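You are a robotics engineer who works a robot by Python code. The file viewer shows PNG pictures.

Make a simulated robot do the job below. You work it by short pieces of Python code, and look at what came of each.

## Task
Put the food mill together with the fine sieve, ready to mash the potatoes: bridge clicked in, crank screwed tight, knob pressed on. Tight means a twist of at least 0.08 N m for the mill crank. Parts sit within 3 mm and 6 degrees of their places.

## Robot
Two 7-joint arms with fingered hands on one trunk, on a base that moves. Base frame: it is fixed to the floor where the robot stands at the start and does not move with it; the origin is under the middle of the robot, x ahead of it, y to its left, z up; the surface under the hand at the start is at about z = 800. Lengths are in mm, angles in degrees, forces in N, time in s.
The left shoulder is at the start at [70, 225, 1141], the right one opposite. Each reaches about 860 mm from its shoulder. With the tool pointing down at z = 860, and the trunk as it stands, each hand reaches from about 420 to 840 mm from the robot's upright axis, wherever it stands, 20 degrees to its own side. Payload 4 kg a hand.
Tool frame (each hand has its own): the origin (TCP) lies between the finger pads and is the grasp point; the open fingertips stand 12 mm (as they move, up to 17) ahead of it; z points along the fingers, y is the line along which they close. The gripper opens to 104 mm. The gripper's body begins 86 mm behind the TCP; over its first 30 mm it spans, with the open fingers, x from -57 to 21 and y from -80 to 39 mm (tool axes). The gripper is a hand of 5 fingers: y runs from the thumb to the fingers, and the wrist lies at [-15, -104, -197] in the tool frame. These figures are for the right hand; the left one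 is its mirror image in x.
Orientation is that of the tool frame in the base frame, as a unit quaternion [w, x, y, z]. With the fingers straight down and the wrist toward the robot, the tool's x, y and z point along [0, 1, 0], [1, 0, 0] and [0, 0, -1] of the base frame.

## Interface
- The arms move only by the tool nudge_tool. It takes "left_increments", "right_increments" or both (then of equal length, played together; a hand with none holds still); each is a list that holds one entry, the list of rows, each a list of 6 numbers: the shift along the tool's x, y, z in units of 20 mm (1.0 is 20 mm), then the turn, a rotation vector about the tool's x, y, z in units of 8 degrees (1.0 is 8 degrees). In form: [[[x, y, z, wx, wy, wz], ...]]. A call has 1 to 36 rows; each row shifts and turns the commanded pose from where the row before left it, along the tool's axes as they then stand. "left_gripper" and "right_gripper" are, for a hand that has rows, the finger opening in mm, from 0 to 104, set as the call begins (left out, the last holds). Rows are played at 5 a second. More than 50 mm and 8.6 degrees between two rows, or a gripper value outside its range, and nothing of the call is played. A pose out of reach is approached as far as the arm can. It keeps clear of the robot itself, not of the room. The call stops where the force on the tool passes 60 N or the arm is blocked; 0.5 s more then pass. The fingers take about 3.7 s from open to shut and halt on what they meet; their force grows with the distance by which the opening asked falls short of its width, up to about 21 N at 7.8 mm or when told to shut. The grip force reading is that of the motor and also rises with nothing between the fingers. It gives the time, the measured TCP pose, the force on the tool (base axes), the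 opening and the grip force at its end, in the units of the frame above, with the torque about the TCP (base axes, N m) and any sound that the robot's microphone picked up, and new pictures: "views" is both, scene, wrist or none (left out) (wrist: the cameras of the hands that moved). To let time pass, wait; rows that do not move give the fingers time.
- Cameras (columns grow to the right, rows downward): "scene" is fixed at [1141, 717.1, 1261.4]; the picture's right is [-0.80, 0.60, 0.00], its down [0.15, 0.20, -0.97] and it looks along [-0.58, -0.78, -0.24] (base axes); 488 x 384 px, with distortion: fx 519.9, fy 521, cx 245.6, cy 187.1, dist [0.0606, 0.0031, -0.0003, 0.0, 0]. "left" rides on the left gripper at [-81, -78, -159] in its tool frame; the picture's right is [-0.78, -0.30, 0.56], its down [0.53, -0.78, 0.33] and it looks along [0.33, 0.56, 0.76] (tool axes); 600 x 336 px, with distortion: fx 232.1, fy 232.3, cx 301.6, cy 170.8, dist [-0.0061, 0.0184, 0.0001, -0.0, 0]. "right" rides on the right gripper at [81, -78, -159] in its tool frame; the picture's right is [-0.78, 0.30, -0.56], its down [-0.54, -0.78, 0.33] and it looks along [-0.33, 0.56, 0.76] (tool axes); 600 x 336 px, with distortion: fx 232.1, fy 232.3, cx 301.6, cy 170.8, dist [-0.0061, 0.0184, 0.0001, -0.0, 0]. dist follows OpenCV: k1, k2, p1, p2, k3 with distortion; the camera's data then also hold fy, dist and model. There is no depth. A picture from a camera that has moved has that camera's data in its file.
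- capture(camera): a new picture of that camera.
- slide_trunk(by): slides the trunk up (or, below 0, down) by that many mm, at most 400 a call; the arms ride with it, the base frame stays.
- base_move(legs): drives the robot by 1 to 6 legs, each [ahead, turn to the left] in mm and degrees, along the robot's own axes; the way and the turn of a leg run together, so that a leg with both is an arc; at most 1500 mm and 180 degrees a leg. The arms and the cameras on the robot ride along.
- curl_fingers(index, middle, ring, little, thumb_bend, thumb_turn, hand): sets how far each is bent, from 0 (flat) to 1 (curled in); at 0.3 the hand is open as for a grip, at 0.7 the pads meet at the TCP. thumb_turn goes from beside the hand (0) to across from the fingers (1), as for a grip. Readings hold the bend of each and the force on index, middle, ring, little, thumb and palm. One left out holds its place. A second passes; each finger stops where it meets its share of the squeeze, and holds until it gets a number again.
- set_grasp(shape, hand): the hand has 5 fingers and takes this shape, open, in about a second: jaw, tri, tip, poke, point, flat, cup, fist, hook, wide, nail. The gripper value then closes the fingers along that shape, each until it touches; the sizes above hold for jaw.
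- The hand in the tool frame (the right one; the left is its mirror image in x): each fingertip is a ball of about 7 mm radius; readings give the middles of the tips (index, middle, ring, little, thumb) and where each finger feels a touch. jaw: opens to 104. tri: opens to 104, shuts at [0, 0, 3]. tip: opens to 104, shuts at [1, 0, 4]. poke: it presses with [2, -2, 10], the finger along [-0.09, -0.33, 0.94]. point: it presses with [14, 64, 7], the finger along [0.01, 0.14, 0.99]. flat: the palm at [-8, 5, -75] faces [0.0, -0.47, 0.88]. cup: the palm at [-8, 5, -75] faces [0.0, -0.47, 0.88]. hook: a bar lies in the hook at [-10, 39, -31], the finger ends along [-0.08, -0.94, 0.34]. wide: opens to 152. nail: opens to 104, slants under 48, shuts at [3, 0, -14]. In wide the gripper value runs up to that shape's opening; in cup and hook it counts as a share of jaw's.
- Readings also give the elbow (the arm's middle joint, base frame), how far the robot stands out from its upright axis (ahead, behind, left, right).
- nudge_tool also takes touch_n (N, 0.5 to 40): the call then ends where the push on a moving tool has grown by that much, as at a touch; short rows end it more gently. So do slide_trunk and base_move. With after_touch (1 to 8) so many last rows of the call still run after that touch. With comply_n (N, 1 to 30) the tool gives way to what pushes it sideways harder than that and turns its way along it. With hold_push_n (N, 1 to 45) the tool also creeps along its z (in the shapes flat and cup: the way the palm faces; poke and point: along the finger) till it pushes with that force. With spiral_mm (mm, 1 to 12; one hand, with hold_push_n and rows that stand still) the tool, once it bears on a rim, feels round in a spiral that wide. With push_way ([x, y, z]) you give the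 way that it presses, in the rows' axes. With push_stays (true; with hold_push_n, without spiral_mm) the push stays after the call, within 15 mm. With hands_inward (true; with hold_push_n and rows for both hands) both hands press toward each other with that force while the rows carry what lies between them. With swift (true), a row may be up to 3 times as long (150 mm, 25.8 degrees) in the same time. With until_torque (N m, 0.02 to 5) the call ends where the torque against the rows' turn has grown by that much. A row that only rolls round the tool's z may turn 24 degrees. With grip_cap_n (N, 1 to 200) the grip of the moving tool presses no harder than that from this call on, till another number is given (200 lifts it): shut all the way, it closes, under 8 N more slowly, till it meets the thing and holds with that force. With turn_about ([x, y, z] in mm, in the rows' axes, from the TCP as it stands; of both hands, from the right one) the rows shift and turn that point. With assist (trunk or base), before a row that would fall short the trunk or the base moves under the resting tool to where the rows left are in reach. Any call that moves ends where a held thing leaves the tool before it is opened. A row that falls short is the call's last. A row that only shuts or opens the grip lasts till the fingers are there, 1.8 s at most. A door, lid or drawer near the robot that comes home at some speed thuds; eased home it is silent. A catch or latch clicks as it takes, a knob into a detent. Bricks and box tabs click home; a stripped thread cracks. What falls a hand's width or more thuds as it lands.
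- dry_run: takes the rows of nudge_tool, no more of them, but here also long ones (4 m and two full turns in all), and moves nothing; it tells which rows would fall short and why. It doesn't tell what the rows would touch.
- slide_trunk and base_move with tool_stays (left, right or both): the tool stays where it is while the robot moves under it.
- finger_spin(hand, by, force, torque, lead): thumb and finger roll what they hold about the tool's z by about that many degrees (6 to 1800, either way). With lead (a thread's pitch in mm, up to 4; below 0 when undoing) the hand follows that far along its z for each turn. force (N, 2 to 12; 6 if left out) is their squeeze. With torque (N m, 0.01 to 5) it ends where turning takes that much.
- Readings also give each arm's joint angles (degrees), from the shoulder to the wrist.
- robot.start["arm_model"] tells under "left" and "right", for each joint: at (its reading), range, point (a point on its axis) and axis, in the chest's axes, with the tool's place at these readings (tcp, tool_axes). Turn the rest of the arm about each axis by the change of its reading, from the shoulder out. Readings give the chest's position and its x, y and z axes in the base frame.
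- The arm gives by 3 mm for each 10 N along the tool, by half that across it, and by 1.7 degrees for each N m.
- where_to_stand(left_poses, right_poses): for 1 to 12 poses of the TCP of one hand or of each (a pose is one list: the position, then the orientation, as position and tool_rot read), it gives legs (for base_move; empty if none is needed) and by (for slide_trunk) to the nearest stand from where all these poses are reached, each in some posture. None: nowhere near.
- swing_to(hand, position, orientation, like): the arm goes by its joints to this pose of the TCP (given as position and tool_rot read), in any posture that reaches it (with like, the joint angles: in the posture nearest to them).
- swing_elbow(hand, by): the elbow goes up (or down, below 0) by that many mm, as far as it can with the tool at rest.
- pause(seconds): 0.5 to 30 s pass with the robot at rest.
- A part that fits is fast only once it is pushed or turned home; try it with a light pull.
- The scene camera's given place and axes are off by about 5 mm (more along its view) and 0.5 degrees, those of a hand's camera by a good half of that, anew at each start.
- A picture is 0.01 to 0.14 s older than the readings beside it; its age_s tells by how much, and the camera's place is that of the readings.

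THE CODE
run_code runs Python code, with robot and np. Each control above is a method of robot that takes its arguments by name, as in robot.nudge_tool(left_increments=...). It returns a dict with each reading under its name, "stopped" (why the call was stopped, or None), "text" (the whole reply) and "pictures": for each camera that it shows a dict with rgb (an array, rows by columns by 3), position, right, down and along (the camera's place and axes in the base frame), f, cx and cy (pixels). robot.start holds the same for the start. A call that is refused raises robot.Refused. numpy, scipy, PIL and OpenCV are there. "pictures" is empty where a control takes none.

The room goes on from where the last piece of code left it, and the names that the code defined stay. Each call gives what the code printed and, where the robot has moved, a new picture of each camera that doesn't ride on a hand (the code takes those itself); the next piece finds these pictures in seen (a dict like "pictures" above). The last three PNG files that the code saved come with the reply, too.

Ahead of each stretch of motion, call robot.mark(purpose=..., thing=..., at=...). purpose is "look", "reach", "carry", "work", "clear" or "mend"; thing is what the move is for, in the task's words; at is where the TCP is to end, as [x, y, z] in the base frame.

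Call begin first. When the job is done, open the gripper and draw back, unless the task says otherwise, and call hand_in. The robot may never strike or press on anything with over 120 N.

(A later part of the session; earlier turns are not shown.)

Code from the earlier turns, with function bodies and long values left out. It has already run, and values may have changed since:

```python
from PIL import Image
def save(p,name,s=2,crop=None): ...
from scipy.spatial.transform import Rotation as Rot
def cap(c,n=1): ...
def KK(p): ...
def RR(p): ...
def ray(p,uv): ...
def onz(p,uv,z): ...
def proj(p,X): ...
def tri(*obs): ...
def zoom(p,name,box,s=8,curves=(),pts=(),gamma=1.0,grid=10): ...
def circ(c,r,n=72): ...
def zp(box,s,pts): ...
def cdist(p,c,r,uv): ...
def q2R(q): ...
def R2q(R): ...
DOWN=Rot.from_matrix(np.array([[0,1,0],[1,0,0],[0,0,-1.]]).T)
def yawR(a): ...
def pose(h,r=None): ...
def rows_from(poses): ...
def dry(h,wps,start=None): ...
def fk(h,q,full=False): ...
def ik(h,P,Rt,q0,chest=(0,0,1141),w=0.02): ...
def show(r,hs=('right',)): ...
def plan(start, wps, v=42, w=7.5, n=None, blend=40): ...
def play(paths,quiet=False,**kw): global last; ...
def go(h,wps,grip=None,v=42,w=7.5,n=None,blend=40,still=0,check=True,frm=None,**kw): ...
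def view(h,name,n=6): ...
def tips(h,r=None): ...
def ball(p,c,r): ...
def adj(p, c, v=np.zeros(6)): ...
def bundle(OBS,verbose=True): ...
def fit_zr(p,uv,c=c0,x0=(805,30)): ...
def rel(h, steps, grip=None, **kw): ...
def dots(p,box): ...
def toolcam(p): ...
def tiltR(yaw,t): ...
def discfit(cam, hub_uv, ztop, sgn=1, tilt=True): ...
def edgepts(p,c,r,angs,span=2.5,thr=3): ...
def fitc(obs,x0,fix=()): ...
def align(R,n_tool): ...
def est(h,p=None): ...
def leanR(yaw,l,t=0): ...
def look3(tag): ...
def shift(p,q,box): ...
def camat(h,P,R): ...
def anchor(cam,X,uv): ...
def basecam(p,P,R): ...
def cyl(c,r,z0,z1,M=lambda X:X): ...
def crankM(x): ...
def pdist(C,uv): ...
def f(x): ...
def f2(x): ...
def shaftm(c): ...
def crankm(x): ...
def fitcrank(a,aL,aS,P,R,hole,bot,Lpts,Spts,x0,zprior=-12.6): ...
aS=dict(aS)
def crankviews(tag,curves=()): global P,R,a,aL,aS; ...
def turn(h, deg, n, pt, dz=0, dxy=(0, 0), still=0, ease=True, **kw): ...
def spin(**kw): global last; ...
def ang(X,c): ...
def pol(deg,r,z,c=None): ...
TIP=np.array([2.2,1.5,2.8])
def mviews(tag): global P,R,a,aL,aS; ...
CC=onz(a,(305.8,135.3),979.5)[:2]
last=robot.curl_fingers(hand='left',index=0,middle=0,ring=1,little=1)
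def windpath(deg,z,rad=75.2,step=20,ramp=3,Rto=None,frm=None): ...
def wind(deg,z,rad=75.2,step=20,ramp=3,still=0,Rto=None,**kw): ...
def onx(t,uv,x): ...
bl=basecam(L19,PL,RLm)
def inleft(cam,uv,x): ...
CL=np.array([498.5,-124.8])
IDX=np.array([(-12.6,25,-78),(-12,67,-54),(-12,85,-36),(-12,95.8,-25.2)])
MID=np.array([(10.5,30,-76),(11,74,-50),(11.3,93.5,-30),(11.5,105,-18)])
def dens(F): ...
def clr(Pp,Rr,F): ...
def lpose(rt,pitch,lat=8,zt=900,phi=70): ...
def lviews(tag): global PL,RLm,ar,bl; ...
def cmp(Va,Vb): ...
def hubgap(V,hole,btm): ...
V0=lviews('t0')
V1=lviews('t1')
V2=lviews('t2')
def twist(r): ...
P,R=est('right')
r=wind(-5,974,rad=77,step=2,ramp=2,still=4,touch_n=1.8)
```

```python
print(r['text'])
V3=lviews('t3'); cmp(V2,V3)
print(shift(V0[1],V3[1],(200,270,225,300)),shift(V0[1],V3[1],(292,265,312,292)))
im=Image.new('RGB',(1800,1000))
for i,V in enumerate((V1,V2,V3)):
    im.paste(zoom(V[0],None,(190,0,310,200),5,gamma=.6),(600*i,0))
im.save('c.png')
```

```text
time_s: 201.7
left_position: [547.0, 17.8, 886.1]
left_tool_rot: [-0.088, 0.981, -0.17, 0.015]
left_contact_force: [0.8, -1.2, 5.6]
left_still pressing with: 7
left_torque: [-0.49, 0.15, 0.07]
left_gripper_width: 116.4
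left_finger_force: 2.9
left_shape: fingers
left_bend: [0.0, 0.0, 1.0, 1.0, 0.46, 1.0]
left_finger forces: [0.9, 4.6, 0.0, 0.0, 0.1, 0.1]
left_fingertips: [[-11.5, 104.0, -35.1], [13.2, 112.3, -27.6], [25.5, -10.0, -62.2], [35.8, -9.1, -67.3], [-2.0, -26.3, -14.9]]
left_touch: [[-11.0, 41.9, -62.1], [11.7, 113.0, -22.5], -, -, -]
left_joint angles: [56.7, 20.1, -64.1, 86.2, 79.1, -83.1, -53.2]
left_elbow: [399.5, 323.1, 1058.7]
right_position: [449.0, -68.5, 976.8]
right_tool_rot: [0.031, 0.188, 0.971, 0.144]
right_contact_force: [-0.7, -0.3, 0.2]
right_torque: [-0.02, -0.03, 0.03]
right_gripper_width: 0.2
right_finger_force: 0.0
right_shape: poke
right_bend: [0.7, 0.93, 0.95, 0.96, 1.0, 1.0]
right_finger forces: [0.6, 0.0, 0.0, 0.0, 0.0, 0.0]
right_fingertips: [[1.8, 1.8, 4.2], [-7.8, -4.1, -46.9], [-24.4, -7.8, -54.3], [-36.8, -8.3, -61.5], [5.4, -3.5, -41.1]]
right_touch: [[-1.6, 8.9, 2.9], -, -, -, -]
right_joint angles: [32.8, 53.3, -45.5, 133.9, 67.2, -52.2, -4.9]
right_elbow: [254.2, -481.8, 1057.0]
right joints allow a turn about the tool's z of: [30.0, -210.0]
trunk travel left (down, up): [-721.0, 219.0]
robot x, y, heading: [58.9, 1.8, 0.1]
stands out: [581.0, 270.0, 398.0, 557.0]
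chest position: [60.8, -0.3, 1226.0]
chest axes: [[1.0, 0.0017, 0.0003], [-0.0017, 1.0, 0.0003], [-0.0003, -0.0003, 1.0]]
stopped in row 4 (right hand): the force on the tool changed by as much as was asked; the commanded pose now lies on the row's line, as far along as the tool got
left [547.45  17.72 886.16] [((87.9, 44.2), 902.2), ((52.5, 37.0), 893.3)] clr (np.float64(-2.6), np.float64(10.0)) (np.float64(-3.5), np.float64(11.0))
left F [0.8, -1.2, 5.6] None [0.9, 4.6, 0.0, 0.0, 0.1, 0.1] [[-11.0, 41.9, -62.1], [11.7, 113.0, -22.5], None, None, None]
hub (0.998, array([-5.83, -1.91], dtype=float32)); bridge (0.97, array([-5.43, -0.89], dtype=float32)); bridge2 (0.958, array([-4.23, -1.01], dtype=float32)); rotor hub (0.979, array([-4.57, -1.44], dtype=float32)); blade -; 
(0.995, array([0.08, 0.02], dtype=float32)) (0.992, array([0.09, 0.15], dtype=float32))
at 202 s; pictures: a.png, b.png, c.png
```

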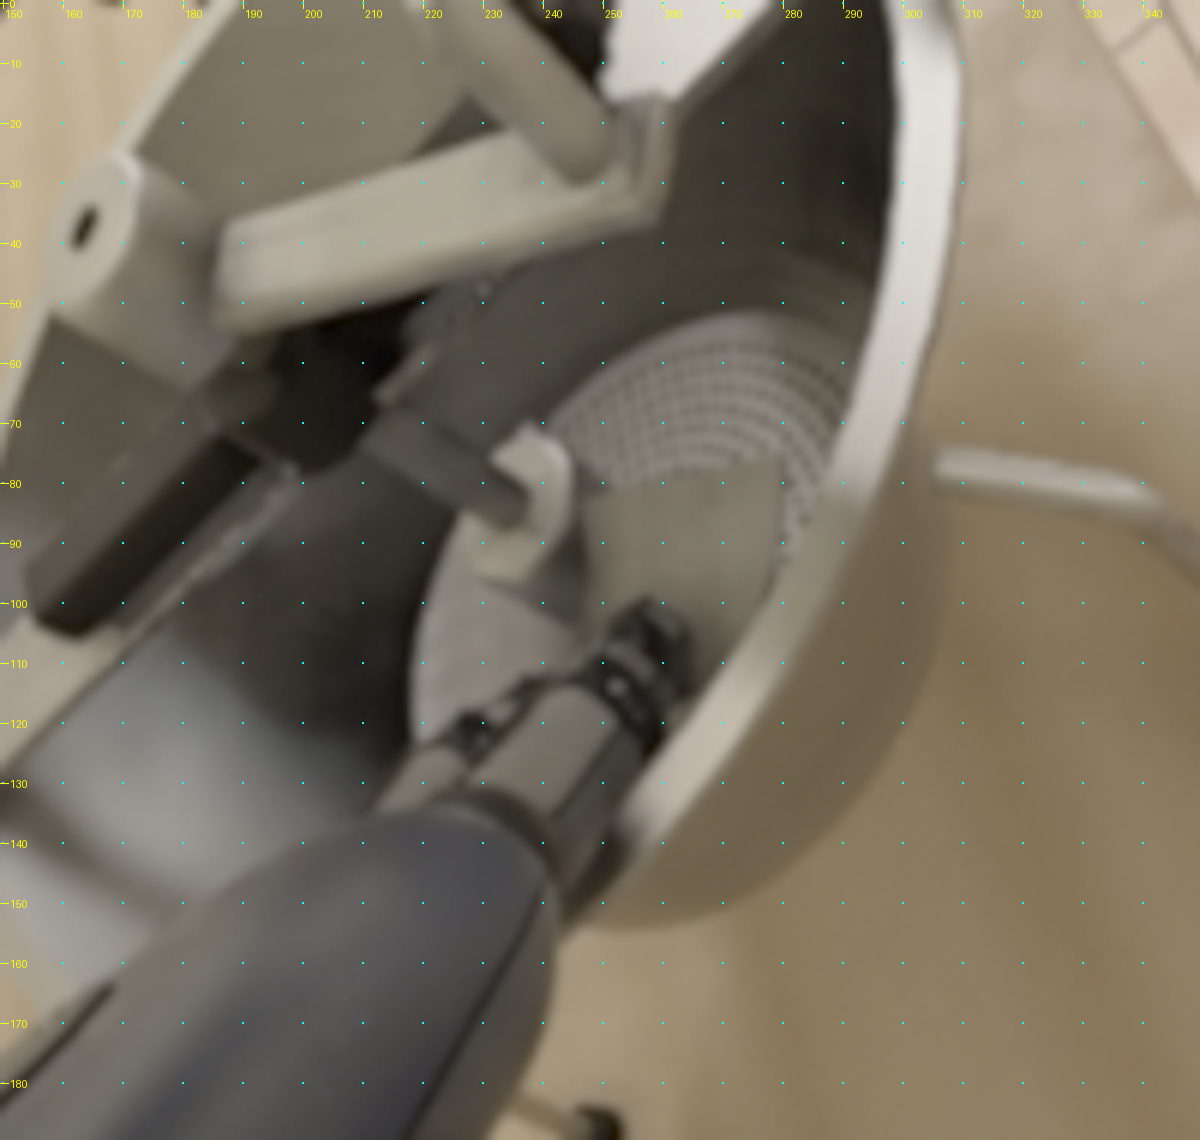

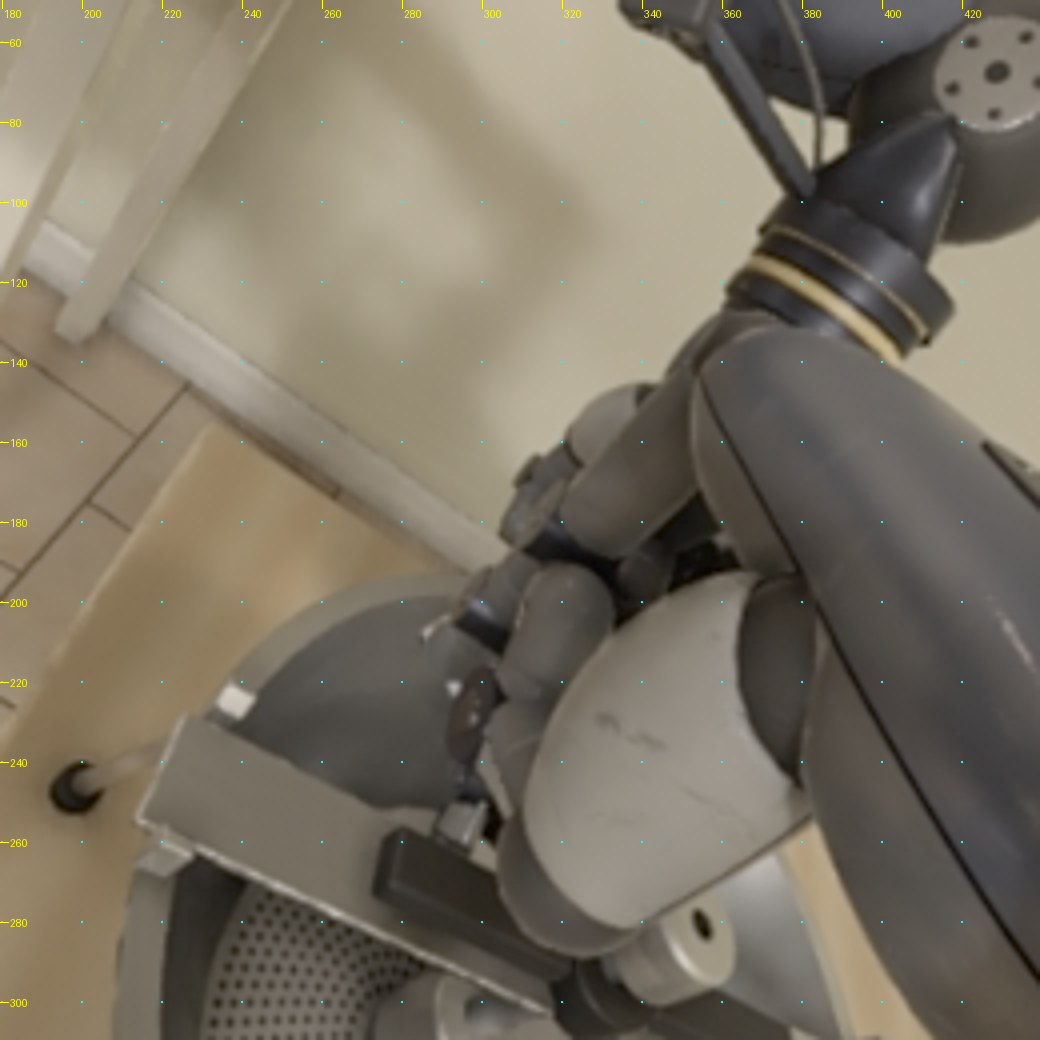

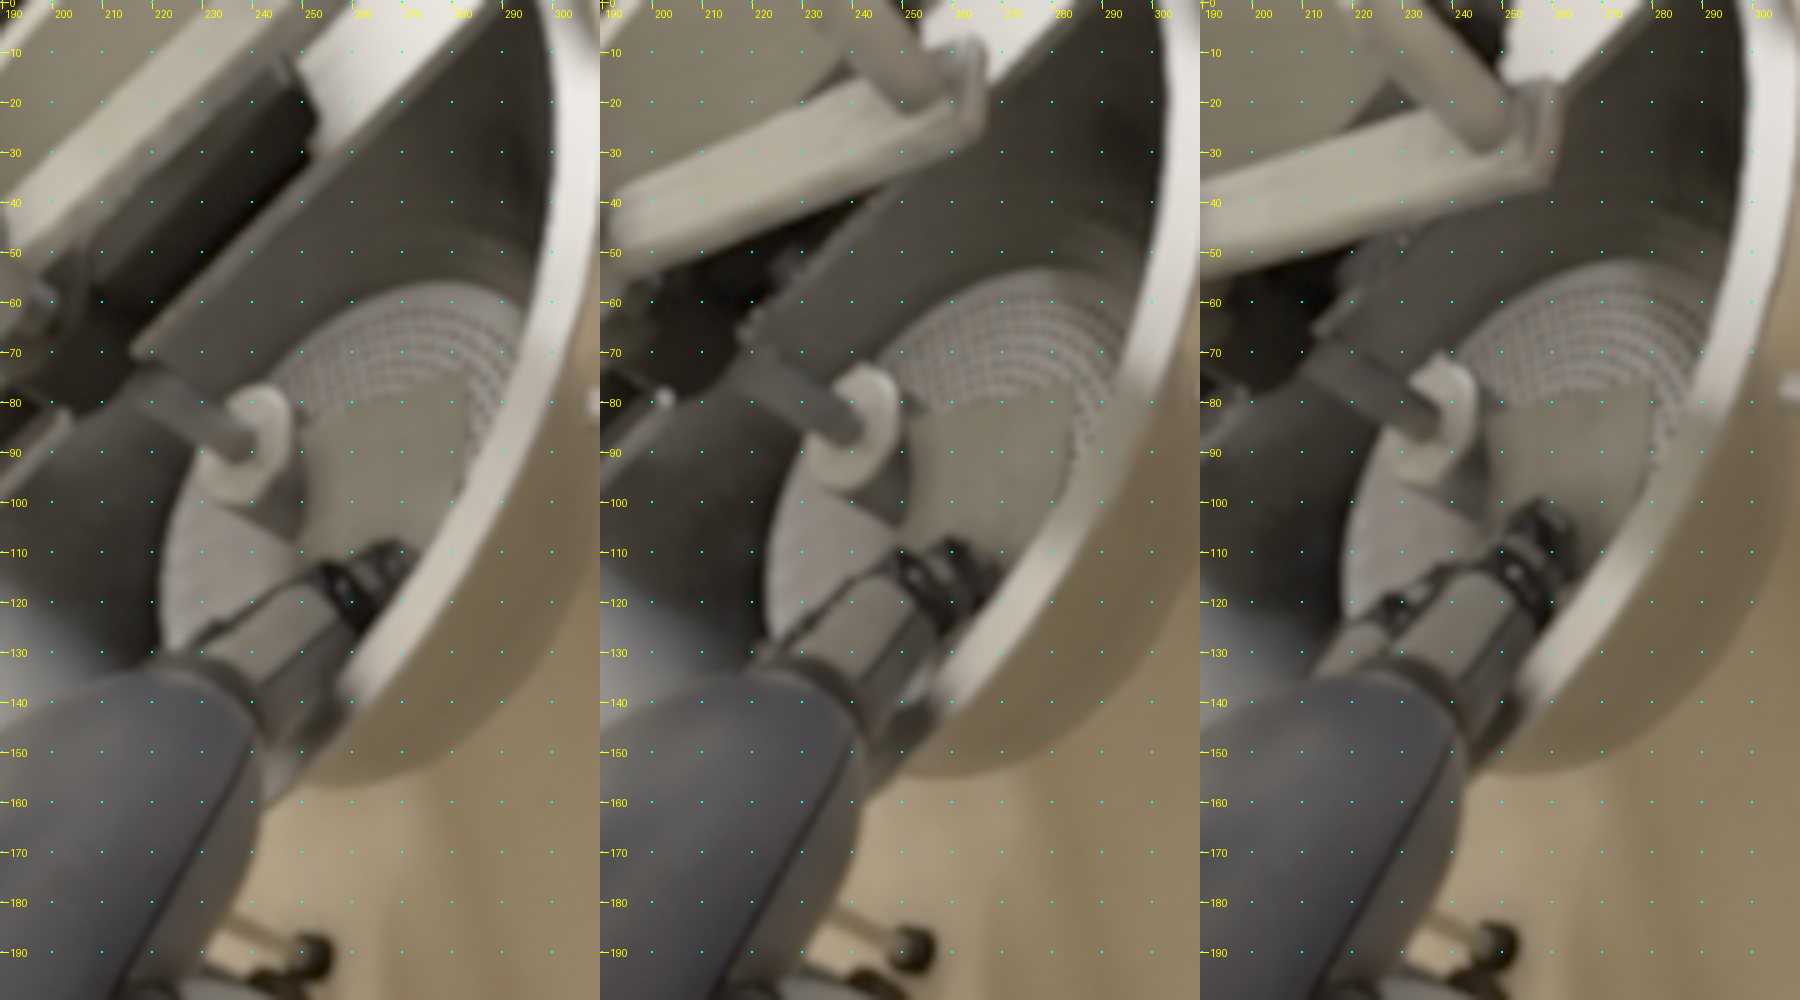

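```python
cams=[]
for V in (V0,V1,V2,V3):
    c=basecam(V[0],*est('left',V[0])); cams.append(c)
im=Image.new('RGB',(1600,1400))
for i,c in enumerate(cams):
    im.paste(zoom(c,None,(220,50,300,120),10,gamma=.7),(800*(i%2),700*(i//2)))
im.save('a.png')
im=Image.new('RGB',(1920,1120))
for i,c in enumerate(cams):
    im.paste(zoom(c,None,(150,0,270,70),8,gamma=.7),(960*(i%2),560*(i//2)))
im.save('b.png')
```

```text
at 202 s; pictures: a.png, b.png
```

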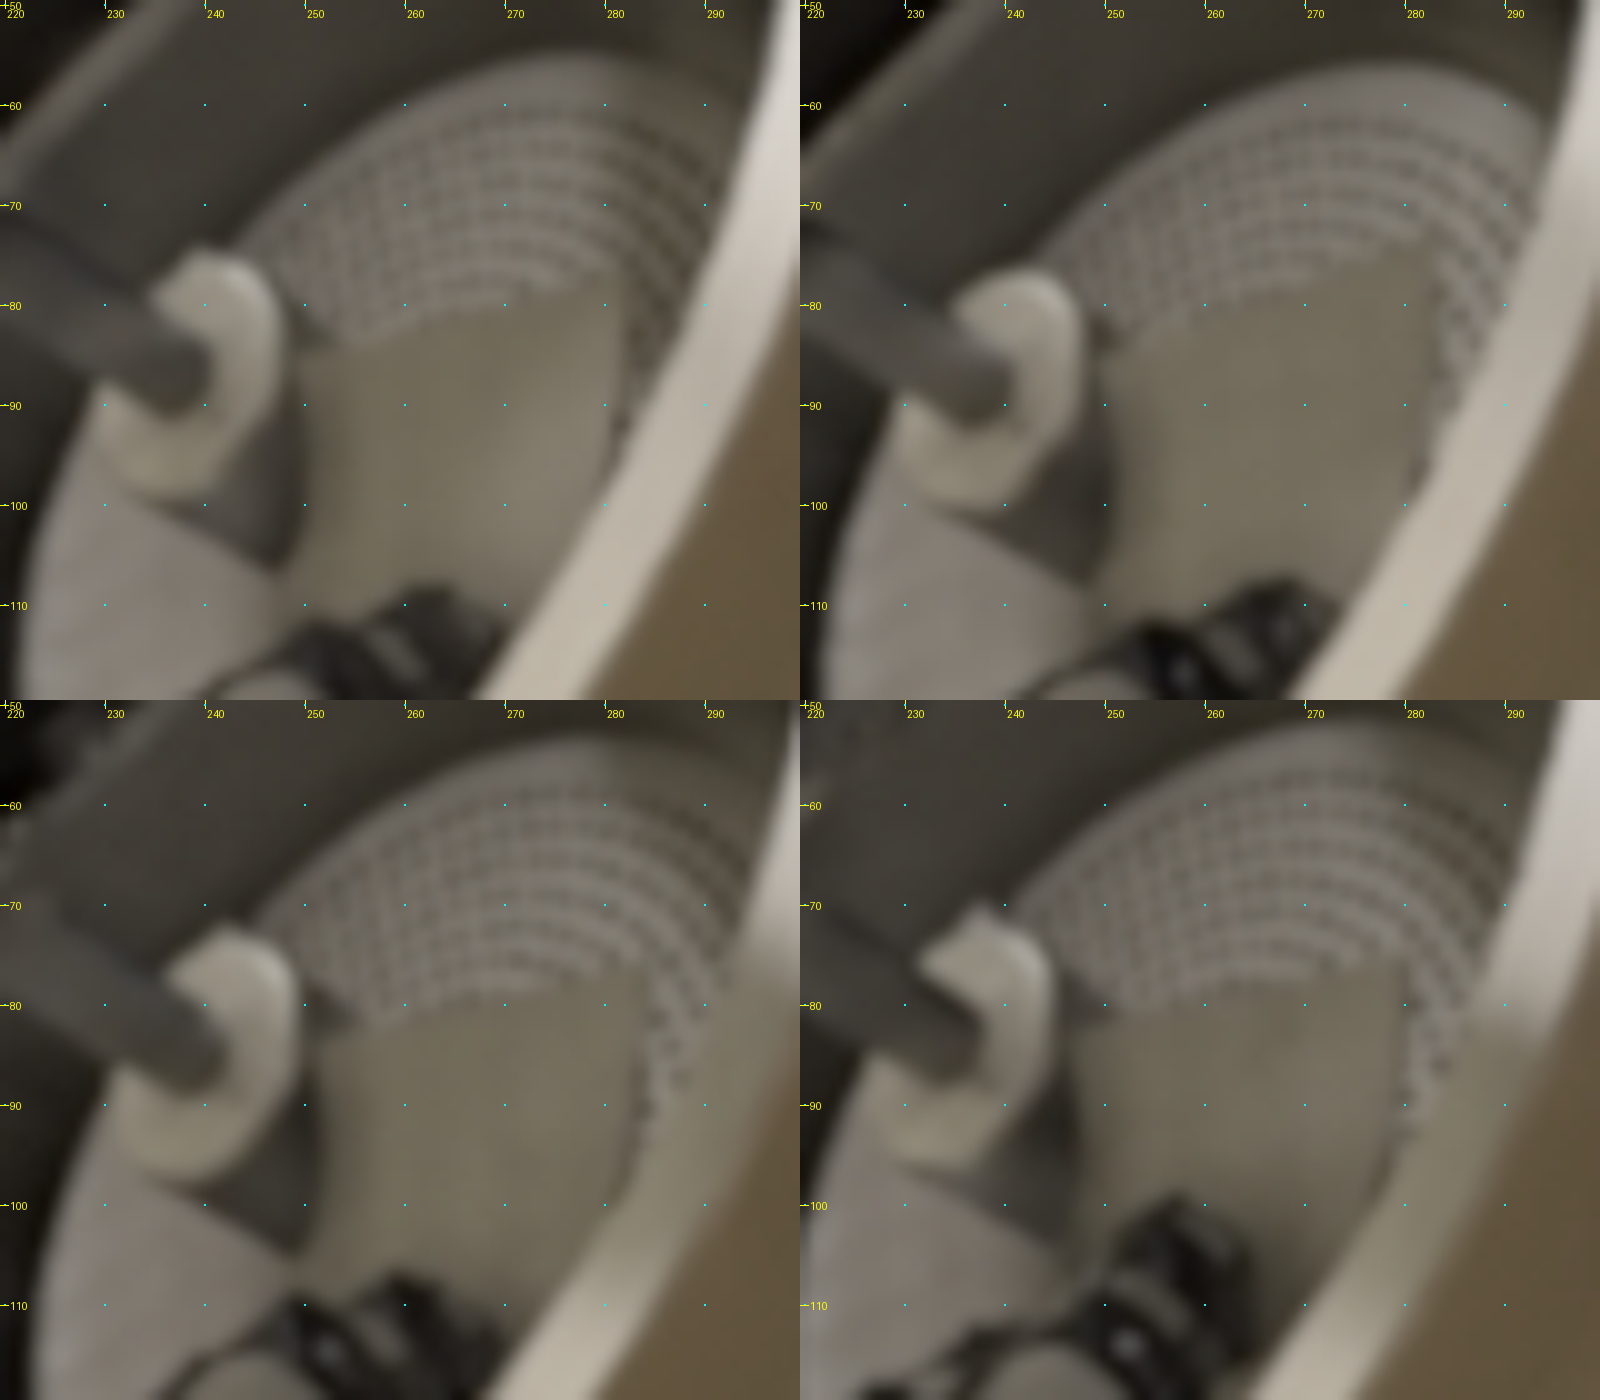

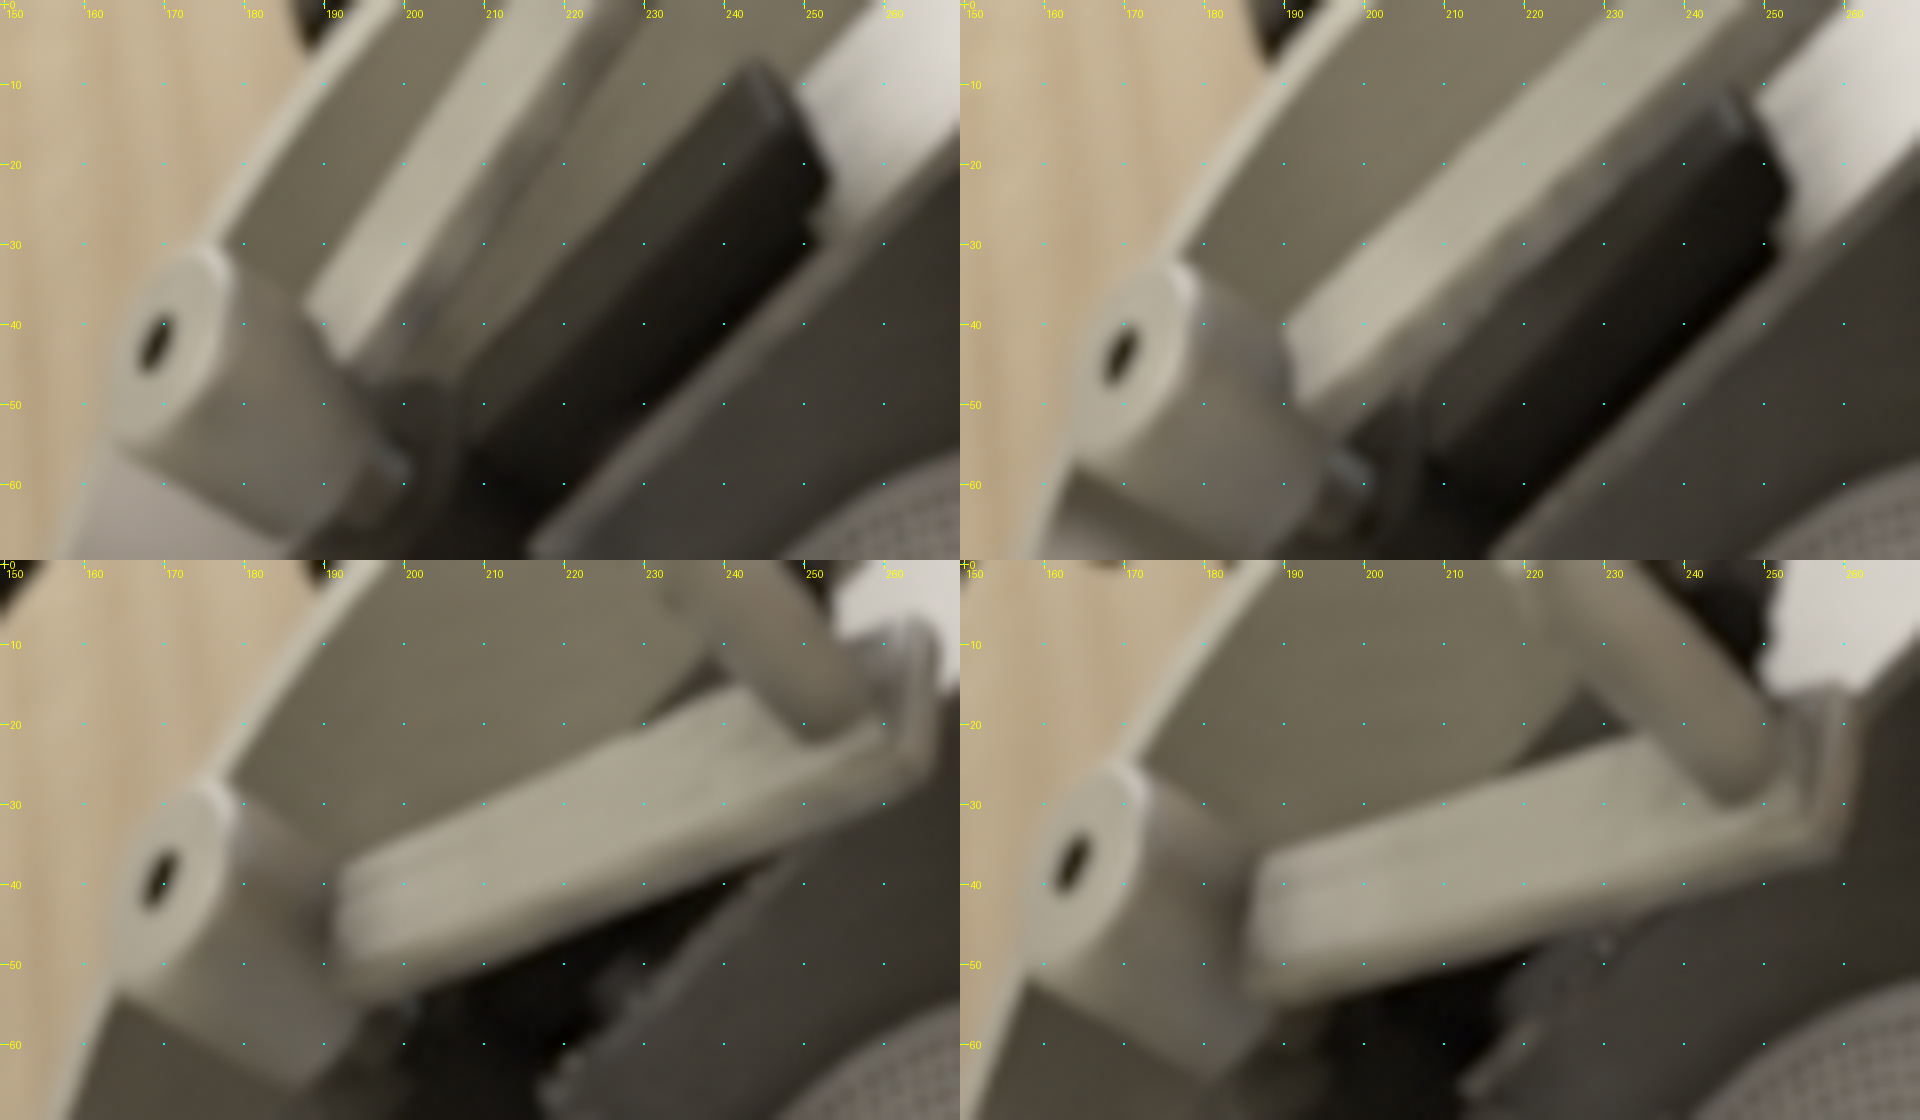

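```python
P,R=est('right')
robot.mark(purpose='work',thing='mill crank',at=list(pol(124,76,974)-R.apply(TIP)))
r=wind(-6,974,rad=76,step=1.5,ramp=2,still=4,touch_n=3.0)
print(r.get('sound'), twist(r) if 'right_mean force' in r else None)
V4=lviews('t4'); cmp(V3,V4)
print(shift(V0[1],V4[1],(200,270,225,300)),shift(V0[1],V4[1],(292,265,312,292)))
```

```text
t 204.0 stopped: None
  right pos [456.1 -65.  975. ] yaw/pitch/roll [ 68.02 -16.94  -0.35] F [0.0, -3.4, -1.1] T [0.01, -0.01, -0.02] w 0.2 gf 0.0 [2.7, 0.1, 0.1, 0.0, 0.1, 0.1]
   tips [[1.9, 0.8, 3.2], [-7.8, -4.1, -46.9], [-24.4, -7.8, -54.3], [-36.8, -8.3, -61.5], [5.4, -3.5, -41.1]] q [33.6, 51.9, -46.0, 132.6, 66.9, -52.8, -5.2]
    left_mean force : [1.87, -3.99, 8.11]
    left_still pressing with : 7
    left_touch : [[-10.9, 96.7, -19.7], [8.9, 109.0, -15.7], None, None, None]
    right_mean force : [-1.44, -1.83, -0.04]
    right_touch : [[-1.3, 7.5, 2.7], None, None, None, None]
    right joints allow a turn about the tool's z of : [40.0, -210.0]
finger (124.8, 75.6) 973.6386027518872
None (np.float64(-0.16424424803780102), array([460.2 , -58.34, 975.5 ]), array([1.44, 1.83, 0.04]))
left [548.21  15.4  889.58] [((81.3, 50.5), 898.4), ((55.4, 40.2), 892.6)] clr (np.float64(1.3), np.float64(6.2)) (np.float64(0.6), np.float64(6.9))
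left F [1.1, -2.4, 9.8] [1.87, -3.99, 8.11] [4.1, 5.3, 0.0, 0.0, 0.1, 0.0] [[-10.9, 96.7, -19.7], [8.9, 109.0, -15.7], None, None, None]
hub (0.986, array([8.73, 5.27], dtype=float32)); bridge (0.977, array([8.47, 2.79], dtype=float32)); bridge2 (0.988, array([5.83, 6.08], dtype=float32)); rotor hub -; blade -; 
(0.99, array([0.08, 0.01], dtype=float32)) (0.989, array([0.12, 0.2 ], dtype=float32))
at 204 s; pictures: scene, a.png, b.png
```

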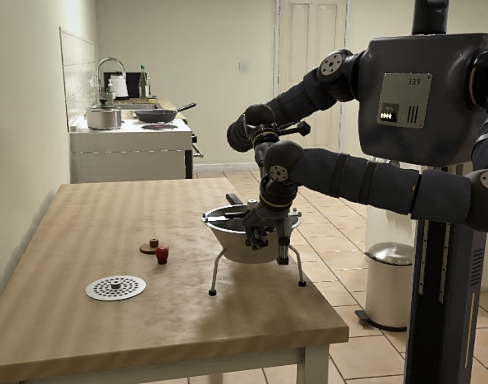

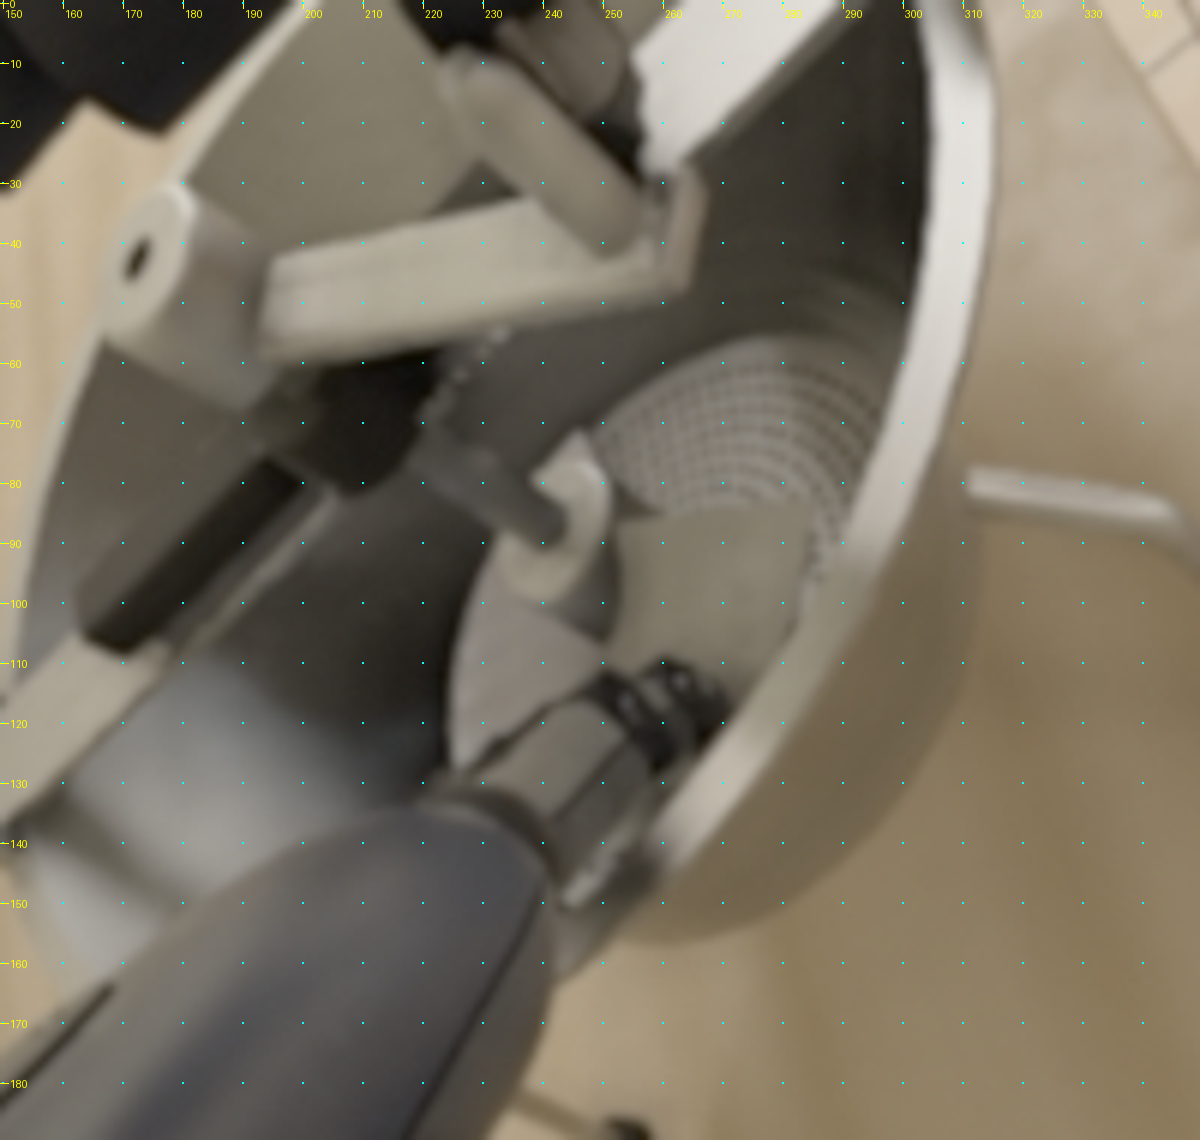

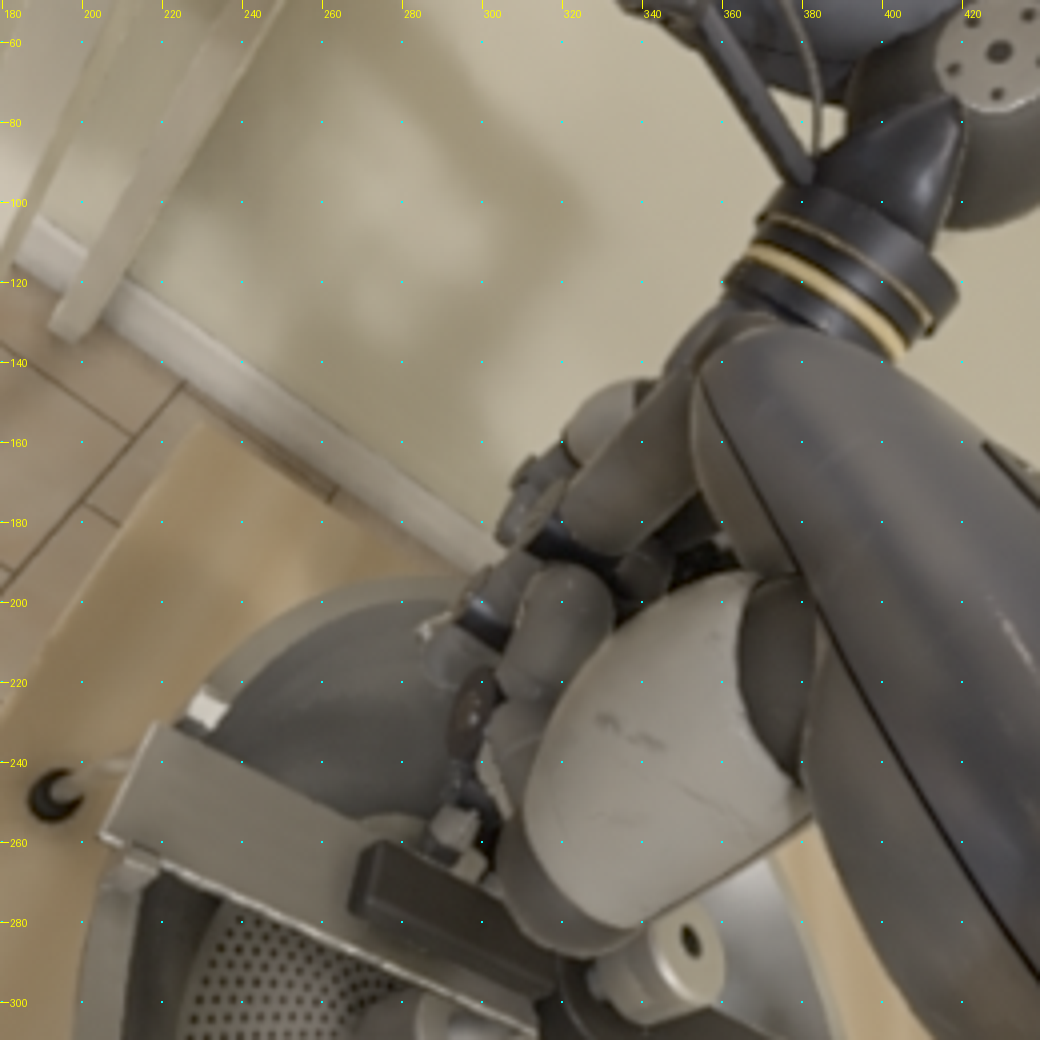

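```python
print(MID,IDX)
print([ (j['range']) for j in robot.start['arm_model']['left']['joints']] if 'joints' in robot.start['arm_model']['left'] else robot.start['arm_model']['left'].keys())
PL,RLm=est('left'); print(PL,(RLm*DOWN.inv()).as_euler('ZYX',degrees=True), bl['position'])
u=np.array([np.cos(np.radians(70)),np.sin(np.radians(70)),0]); Z=np.array([0,0,1.])
pin=pol(116,75,985)
for dp,out,up in ((0,110,70),(10,110,50),(20,110,35),(25,120,30)):
    R2=RLm*Rot.from_euler('x',-dp,degrees=True); P2=PL+u*out+Z*up
    c=basecam(V4[0],P2,R2); d=np.array(c['position'])-pin
    print(dp,P2,'tips',[(ang(P2+R2.apply(x),CL),round(float((P2+R2.apply(x))[2]))) for x in last['left_fingertips']],'cam',np.round(c['position']),'dist',np.linalg.norm(d).round(),'az',np.degrees(np.arctan2(d[1],d[0])).round(),'el',np.degrees(np.arcsin(d[2]/np.linalg.norm(d))).round(),proj(c,pin),proj(c,pin+45*Z))
    print('  scene', proj(aS,pin), proj(aS,P2+R2.apply([15,-104,-197])), proj(aS,P2+R2.apply([15,30,-90])),proj(aS,c['position']))
    ps=plan((PL,RLm),[(PL+u*15+Z*22,RLm),(P2,R2)])
    print('  ',robot.dry_run(left_increments=[rows_from(ps)])['text'])
```

```text
[[ 10.5  30.  -76. ]
 [ 11.   74.  -50. ]
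 [ 11.3  93.5 -30. ]
 [ 11.5 105.  -18. ]] [[-12.6  25.  -78. ]
 [-12.   67.  -54. ]
 [-12.   85.  -36. ]
 [-12.   95.8 -25.2]]
dict_keys(['at', 'range', 'point', 'axis', 'slides', 'tcp', 'tool_axes'])
[548.21  15.4  889.58] [-109.24    9.16    0.54] [ 485.32   93.04 1057.13]
0 [585.83 118.77 959.58] tips [((73.5, 159.9), 968), ((66.1, 149.2), 963), ((64.8, 260.1), 1023), ((62.5, 259.7), 1028), ((70.7, 282.3), 978)] cam [ 523.  196. 1127.] dist 296.0 az 77.0 el 29.0 [[254.     7.84]] [[218.15 -34.53]]
  scene [[284.65 200.49]] [[314.26 127.24]] [[282.16 194.  ]] [[366.57 151.98]]
   every row is in reach
left fingertips at the last pose, as now bent (base frame): [[543.0, 29.0, 964.0], [558.0, 11.0, 959.0], [608.0, 108.0, 1023.0], [618.0, 103.0, 1026.0], [591.0, 141.0, 978.0]]
10 [585.83 118.77 939.58] tips [((73.5, 162.9), 965), ((66.2, 151.4), 962), ((65.0, 271.0), 1002), ((62.8, 271.4), 1007), ((70.7, 285.3), 954)] cam [ 532.  223. 1095.] dist 309.0 az 76.0 el 21.0 [[262.68  17.69]] [[229.63 -22.74]]
  scene [[284.65 200.49]] [[324.01 156.08]] [[285.34 204.09]] [[374.99 175.99]]
   every row is in reach
left fingertips at the last pose, as now bent (base frame): [[544.0, 32.0, 961.0], [559.0, 14.0, 958.0], [612.0, 119.0, 1002.0], [622.0, 114.0, 1006.0], [593.0, 144.0, 954.0]]
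20 [585.83 118.77 924.58] tips [((73.5, 168.9), 967), ((66.5, 156.8), 965), ((65.2, 281.5), 984), ((63.2, 282.8), 989), ((70.7, 287.4), 934)] cam [ 541.  248. 1064.] dist 324.0 az 76.0 el 14.0 [[273.9   30.74]] [[244.77  -6.01]]
  scene [[284.65 200.49]] [[333.31 187.08]] [[288.81 213.27]] [[382.94 200.61]]
   every row is in reach
left fingertips at the last pose, as now bent (base frame): [[546.0, 37.0, 963.0], [561.0, 19.0, 962.0], [616.0, 130.0, 984.0], [626.0, 126.0, 989.0], [594.0, 147.0, 934.0]]
25 [589.25 128.16 919.58] tips [((73.3, 182.9), 969), ((66.8, 170.7), 969), ((65.5, 296.6), 977), ((63.5, 298.2), 982), ((70.7, 298.1), 927)] cam [ 549.  268. 1049.] dist 342.0 az 76.0 el 11.0 [[280.2   36.92]] [[253.89   3.09]]
  scene [[284.65 200.49]] [[341.13 204.63]] [[292.92 218.9 ]] [[390.44 214.46]]
   every row is in reach
left fingertips at the last pose, as now bent (base frame): [[551.0, 50.0, 966.0], [565.0, 32.0, 966.0], [621.0, 144.0, 978.0], [632.0, 140.0, 982.0], [597.0, 157.0, 927.0]]
at 204 s; pictures: scene
```

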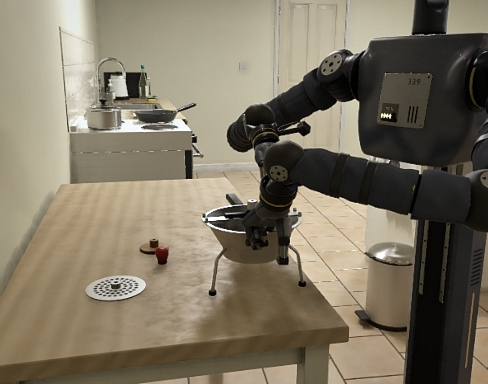

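```python
KN=np.array([610.5,-320.3,0])
PR,RR=est('right')
tg=np.array([-np.sin(np.radians(125)),np.cos(np.radians(125)),0])
RK=yawR(62)
psR=plan((PR,RR),[(PR+tg*8+Z*8,RR),(PR+tg*8+Z*55,RR),(np.array([590,-285,1025.]),RK),(KN+Z*935,RK)],n=18,blend=40)
# keep the first back-off slow
psR=[(PR,RR),(PR+tg*2.5,RR),(PR+tg*6+Z*2,RR)]+plan((PR+tg*6+Z*2,RR),[(PR+tg*8+Z*58,RR),(np.array([590,-285,1028.]),RK),(KN+Z*935,RK)],n=15,blend=40)[1:]
R2=yawR(-98)*Rot.from_euler('x',-12,degrees=True); P2=np.array([495,165,945.])
psL=[(PL,RLm)]*4+plan((PL,RLm),[(PL+u*18+Z*32,RLm),(PL+u*75+Z*68,RLm*Rot.from_euler('x',-8,degrees=True)),(P2,R2)],n=13,blend=30)
print(len(psR),len(psL))
for (p,R),(q,Q) in zip(psR,psL):
    print(p.round(),ang(p,CC),'| L',q.round(),clr(q,Q,MID)[0],clr(q,Q,IDX)[0],[(ang(q+Q.apply(x),CL),round(float((q+Q.apply(x))[2]))) for x in last['left_fingertips'][:2]])
d=robot.dry_run(left_increments=[rows_from(psL)],right_increments=[rows_from(psR)]); print(d['text'])
c=basecam(V4[0],P2,R2); dd=np.array(c['position'])-pin
print(np.round(c['position']),np.linalg.norm(dd),proj(c,pin),proj(c,pin+40*Z),[proj(c,P2+R2.apply(x)) for x in last['left_fingertips'][:2]])
print(proj(aS,pin),[proj(aS,P2+R2.apply(x)) for x in last['left_fingertips'][:2]])
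print(dry('right',[(KN+Z*1020,RK),(KN+Z*826,RK)])['text'])
print(dry('right',[(pin+Z*50,RK),(pin+Z*5,RK)])['text'])
```

```text
18 18
[456. -65. 976.] (125.4, 72.5) | L [548.  15. 890.] 1.3 0.6 [((81.3, 50.5), 898), ((55.4, 40.2), 893)]
[454. -67. 976.] (127.4, 72.6) | L [548.  15. 890.] 1.3 0.6 [((81.3, 50.5), 898), ((55.4, 40.2), 893)]
[451. -69. 978.] (130.1, 72.8) | L [548.  15. 890.] 1.3 0.6 [((81.3, 50.5), 898), ((55.4, 40.2), 893)]
[451. -69. 989.] (130.4, 72.9) | L [548.  15. 890.] 1.3 0.6 [((81.3, 50.5), 898), ((55.4, 40.2), 893)]
[ 451.  -71. 1008.] (131.1, 71.4) | L [548.  15. 890.] 1.3 0.6 [((81.3, 50.5), 898), ((55.4, 40.2), 893)]
[ 457.  -82. 1027.] (133.5, 59.0) | L [549.  18. 895.] 3.6 3.0 [((80.6, 53.7), 904), ((56.5, 43.3), 898)]
[ 471. -103. 1033.] (141.5, 34.3) | L [552.  25. 906.] 7.7 7.3 [((79.4, 60.5), 915), ((58.3, 50.1), 910)]
[ 489. -130. 1032.] (-150.4, 10.8) | L [556.  37. 921.] 8.8 6.7 [((77.8, 72.9), 932), ((60.7, 62.3), 926)]
[ 506. -156. 1032.] (-76.0, 33.0) | L [561.  50. 933.] 5.7 4.1 [((76.5, 87.7), 947), ((62.5, 76.9), 942)]
[ 523. -183. 1031.] (-66.6, 64.0) | L [566.  66. 944.] 6.8 15.6 [((75.5, 104.6), 961), ((63.9, 93.6), 956)]
[ 541. -210. 1030.] (-63.3, 95.6) | L [567.  81. 951.] 21.8 32.8 [((76.5, 120.3), 973), ((66.6, 108.5), 968)]
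[ 558. -237. 1029.] (-61.7, 127.3) | L [562.  96. 955.] 34.9 46.9 [((79.4, 134.0), 980), ((70.7, 121.3), 976)]
[ 575. -263. 1028.] (-60.8, 158.4) | L [550. 110. 954.] 44.8 58.0 [((83.7, 146.6), 983), ((76.1, 132.7), 980)]
[ 589. -283. 1016.] (-60.3, 183.2) | L [536. 123. 952.] 55.0 69.2 [((88.0, 159.7), 985), ((81.3, 144.8), 982)]
[ 598. -298.  993.] (-60.2, 200.3) | L [523. 137. 949.] 66.7 81.8 [((91.6, 173.8), 986), ((85.6, 158.2), 984)]
[ 604. -309.  964.] (-60.2, 213.1) | L [509. 151. 947.] 79.9 95.6 [((94.6, 188.8), 988), ((89.3, 172.7), 986)]
[ 608. -317.  945.] (-60.1, 221.7) | L [500. 160. 946.] 89.2 105.2 [((96.4, 199.1), 989), ((91.4, 182.8), 987)]
[ 610. -320.  935.] (-60.1, 225.9) | L [495. 165. 945.] 94.1 110.2 [((97.2, 204.4), 989), ((92.3, 188.0), 987)]
every row is in reach
left fingertips at the last pose, as now bent (base frame): [[473.0, 79.0, 986.0], [491.0, 63.0, 985.0], [523.0, 183.0, 1005.0], [534.0, 181.0, 1009.0], [498.0, 195.0, 955.0]]
right fingertips at the last pose, as now bent (base frame): [[609.0, -316.0, 931.0], [615.0, -326.0, 981.0], [629.0, -336.0, 989.0], [639.0, -343.0, 995.0], [603.0, -318.0, 975.0]]
Traceback (most recent call last):
  File "code92", line 14, in <module>
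    c=basecam(V4[0],P2,R2); dd=np.array(c['position'])-pin
  File "code54", line 6, in basecam
    t=toolcam(p); q=dict(t); q['position']=P+R.apply(t['position'])
  File "code15", line 21, in toolcam
    return adj(q,CAL[h])
  File "code10", line 21, in adj
    q=dict(p); M=RR(p)
                 ~~^^^
TypeError: 'scipy.spatial.transform._rotation.Rotation' object is not callable
at 204 s; pictures: scene
```

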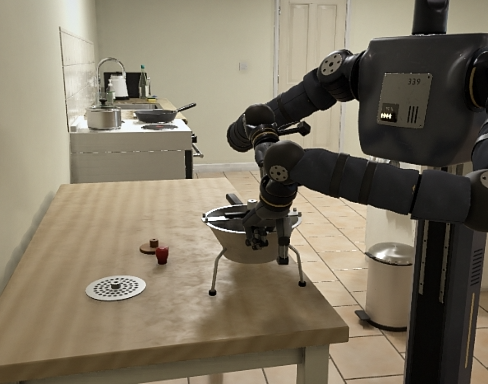

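```python
import linecache
L=linecache.getlines('code2'); i=[k for k,l in enumerate(L) if l.startswith('def RR')][0]
src=[L[i]]
for l in L[i+1:]:
    if l.startswith(' '): src.append(l)
    else: break
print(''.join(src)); exec(''.join(src))
psL=[(PL,RLm)]*4+plan((PL,RLm),[(PL+u*18+Z*36,RLm),(PL+u*70+Z*74,RLm*Rot.from_euler('x',-8,degrees=True)),(P2,R2)],n=13,blend=30)
print([(float(clr(q,Q,MID)[0]),float(clr(q,Q,IDX)[0])) for q,Q in psL])
c=basecam(V4[0],P2,R2); dd=np.array(c['position'])-pin
print(np.round(c['position']),np.linalg.norm(dd),proj(c,pin),proj(c,pin+40*Z),[proj(c,P2+R2.apply(x)) for x in last['left_fingertips'][:2]])
print(proj(aS,pin),[proj(aS,P2+R2.apply(x)) for x in last['left_fingertips'][:2]])
print(dry('right',[(KN+Z*1020,RK),(KN+Z*826,RK)])['text'])
print(dry('right',[(pin+Z*50,RK),(pin+Z*5,RK)])['text'])
print(robot.dry_run(left_increments=[rows_from(psL)],right_increments=[rows_from(psR)])['text'])
```

```text
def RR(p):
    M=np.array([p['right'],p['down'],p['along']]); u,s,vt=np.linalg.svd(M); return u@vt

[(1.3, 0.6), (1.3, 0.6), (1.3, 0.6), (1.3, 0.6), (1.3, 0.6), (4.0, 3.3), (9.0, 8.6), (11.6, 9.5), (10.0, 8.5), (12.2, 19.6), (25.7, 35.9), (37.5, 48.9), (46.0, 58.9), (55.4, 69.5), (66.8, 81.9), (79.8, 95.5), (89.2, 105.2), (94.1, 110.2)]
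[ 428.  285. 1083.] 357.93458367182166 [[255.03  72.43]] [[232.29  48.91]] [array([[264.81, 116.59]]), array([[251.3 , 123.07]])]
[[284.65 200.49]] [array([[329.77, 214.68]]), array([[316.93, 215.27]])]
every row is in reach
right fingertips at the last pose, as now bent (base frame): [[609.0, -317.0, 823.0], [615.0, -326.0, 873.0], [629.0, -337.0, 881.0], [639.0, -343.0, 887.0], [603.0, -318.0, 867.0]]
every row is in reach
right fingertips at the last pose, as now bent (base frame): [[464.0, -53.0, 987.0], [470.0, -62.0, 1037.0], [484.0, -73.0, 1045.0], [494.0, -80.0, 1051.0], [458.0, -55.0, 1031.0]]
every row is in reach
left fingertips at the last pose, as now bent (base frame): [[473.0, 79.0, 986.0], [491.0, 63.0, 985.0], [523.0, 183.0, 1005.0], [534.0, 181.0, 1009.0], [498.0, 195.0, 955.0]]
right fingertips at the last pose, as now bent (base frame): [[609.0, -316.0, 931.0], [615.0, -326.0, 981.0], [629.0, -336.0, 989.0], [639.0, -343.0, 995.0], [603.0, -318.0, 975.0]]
at 204 s; pictures: scene
```

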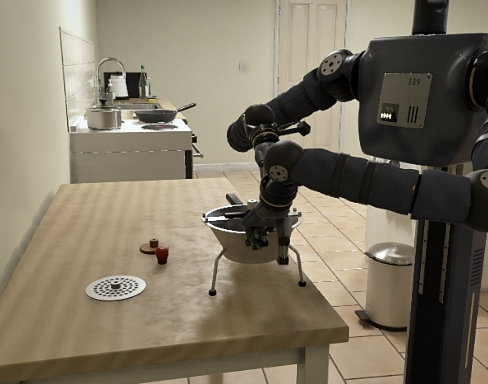

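```python
robot.mark(purpose='reach',thing='knob',at=[610.5,-320.3,828])
r=play({'left':psL,'right':psR})
last=robot.set_grasp(shape='tri',hand='right'); show(last)
K0=look3('k0'); l,s_,r_=K0
PL,RLm=est('left',l); bl=basecam(l,PL,RLm); P,R=est('right',r_); k0=basecam(r_,P,R)
aS=dict(aS); aS['rgb']=s_['rgb']
zoom(k0,'a.png',(0,0,600,336),3,gamma=.8,grid=50,curves=[circ(KN+Z*800.6,10),circ(KN+Z*826,14)])
zoom(bl,'b.png',(160,30,360,220),6,gamma=.7,pts=[pin])
zoom(aS,'c.png',(130,170,340,310),8,gamma=.8,pts=[pin])
```

```text
t 208.0 stopped: None
  left pos [494.5 167.  945.8] yaw/pitch/roll [-98.64 -10.25  -0.03] F [0.3, 0.9, -0.3] T [-0.01, 0.01, 0.0] w 108.2 gf 0.0 [0.0, 0.0, 0.0, 0.0, 0.0, 0.0]
   tips [[-11.2, 96.1, -25.1], [10.5, 105.5, -18.9], [25.5, -10.0, -62.2], [35.8, -9.1, -67.3], [-2.0, -26.3, -14.9]] q [39.3, 51.3, -41.3, 105.4, 103.7, -77.5, -60.9]
  right pos [ 610.7 -318.5  933.5] yaw/pitch/roll [62.12 -0.28  0.31] F [-0.7, -0.4, 0.2] T [0.02, -0.01, -0.01] w 0.2 gf 0.0 [0.1, 0.0, 0.1, 0.0, 0.1, 0.1]
   tips [[1.9, 0.8, 3.2], [-7.8, -4.1, -46.9], [-24.4, -7.8, -54.3], [-36.8, -8.3, -61.5], [5.4, -3.5, -41.1]] q [43.9, 56.7, -39.3, 86.3, 92.8, -71.3, -47.4]
    left joints allow a turn about the tool's z of : [140.0, -190.0]
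    right joints allow a turn about the tool's z of : [200.0, -130.0]
t 208.9 stopped: None
  right pos [ 610.6 -318.5  933.6] yaw/pitch/roll [61.98 -0.31  0.19] F [0.1, 1.0, 0.0] T [0.0, 0.02, -0.02] w 92.2 gf 0.0 [0.0, 0.1, 0.0, 0.0, 0.0, 0.0]
   tips [[7.8, 56.7, 2.8], [-8.9, 51.7, 4.4], [-24.4, -7.8, -54.3], [-37.2, -8.1, -61.5], [0.4, -56.0, 3.2]] q [43.9, 56.7, -39.3, 86.4, 92.7, -71.3, -47.3]
at 212 s; pictures: scene, a.png, b.png, c.png
```

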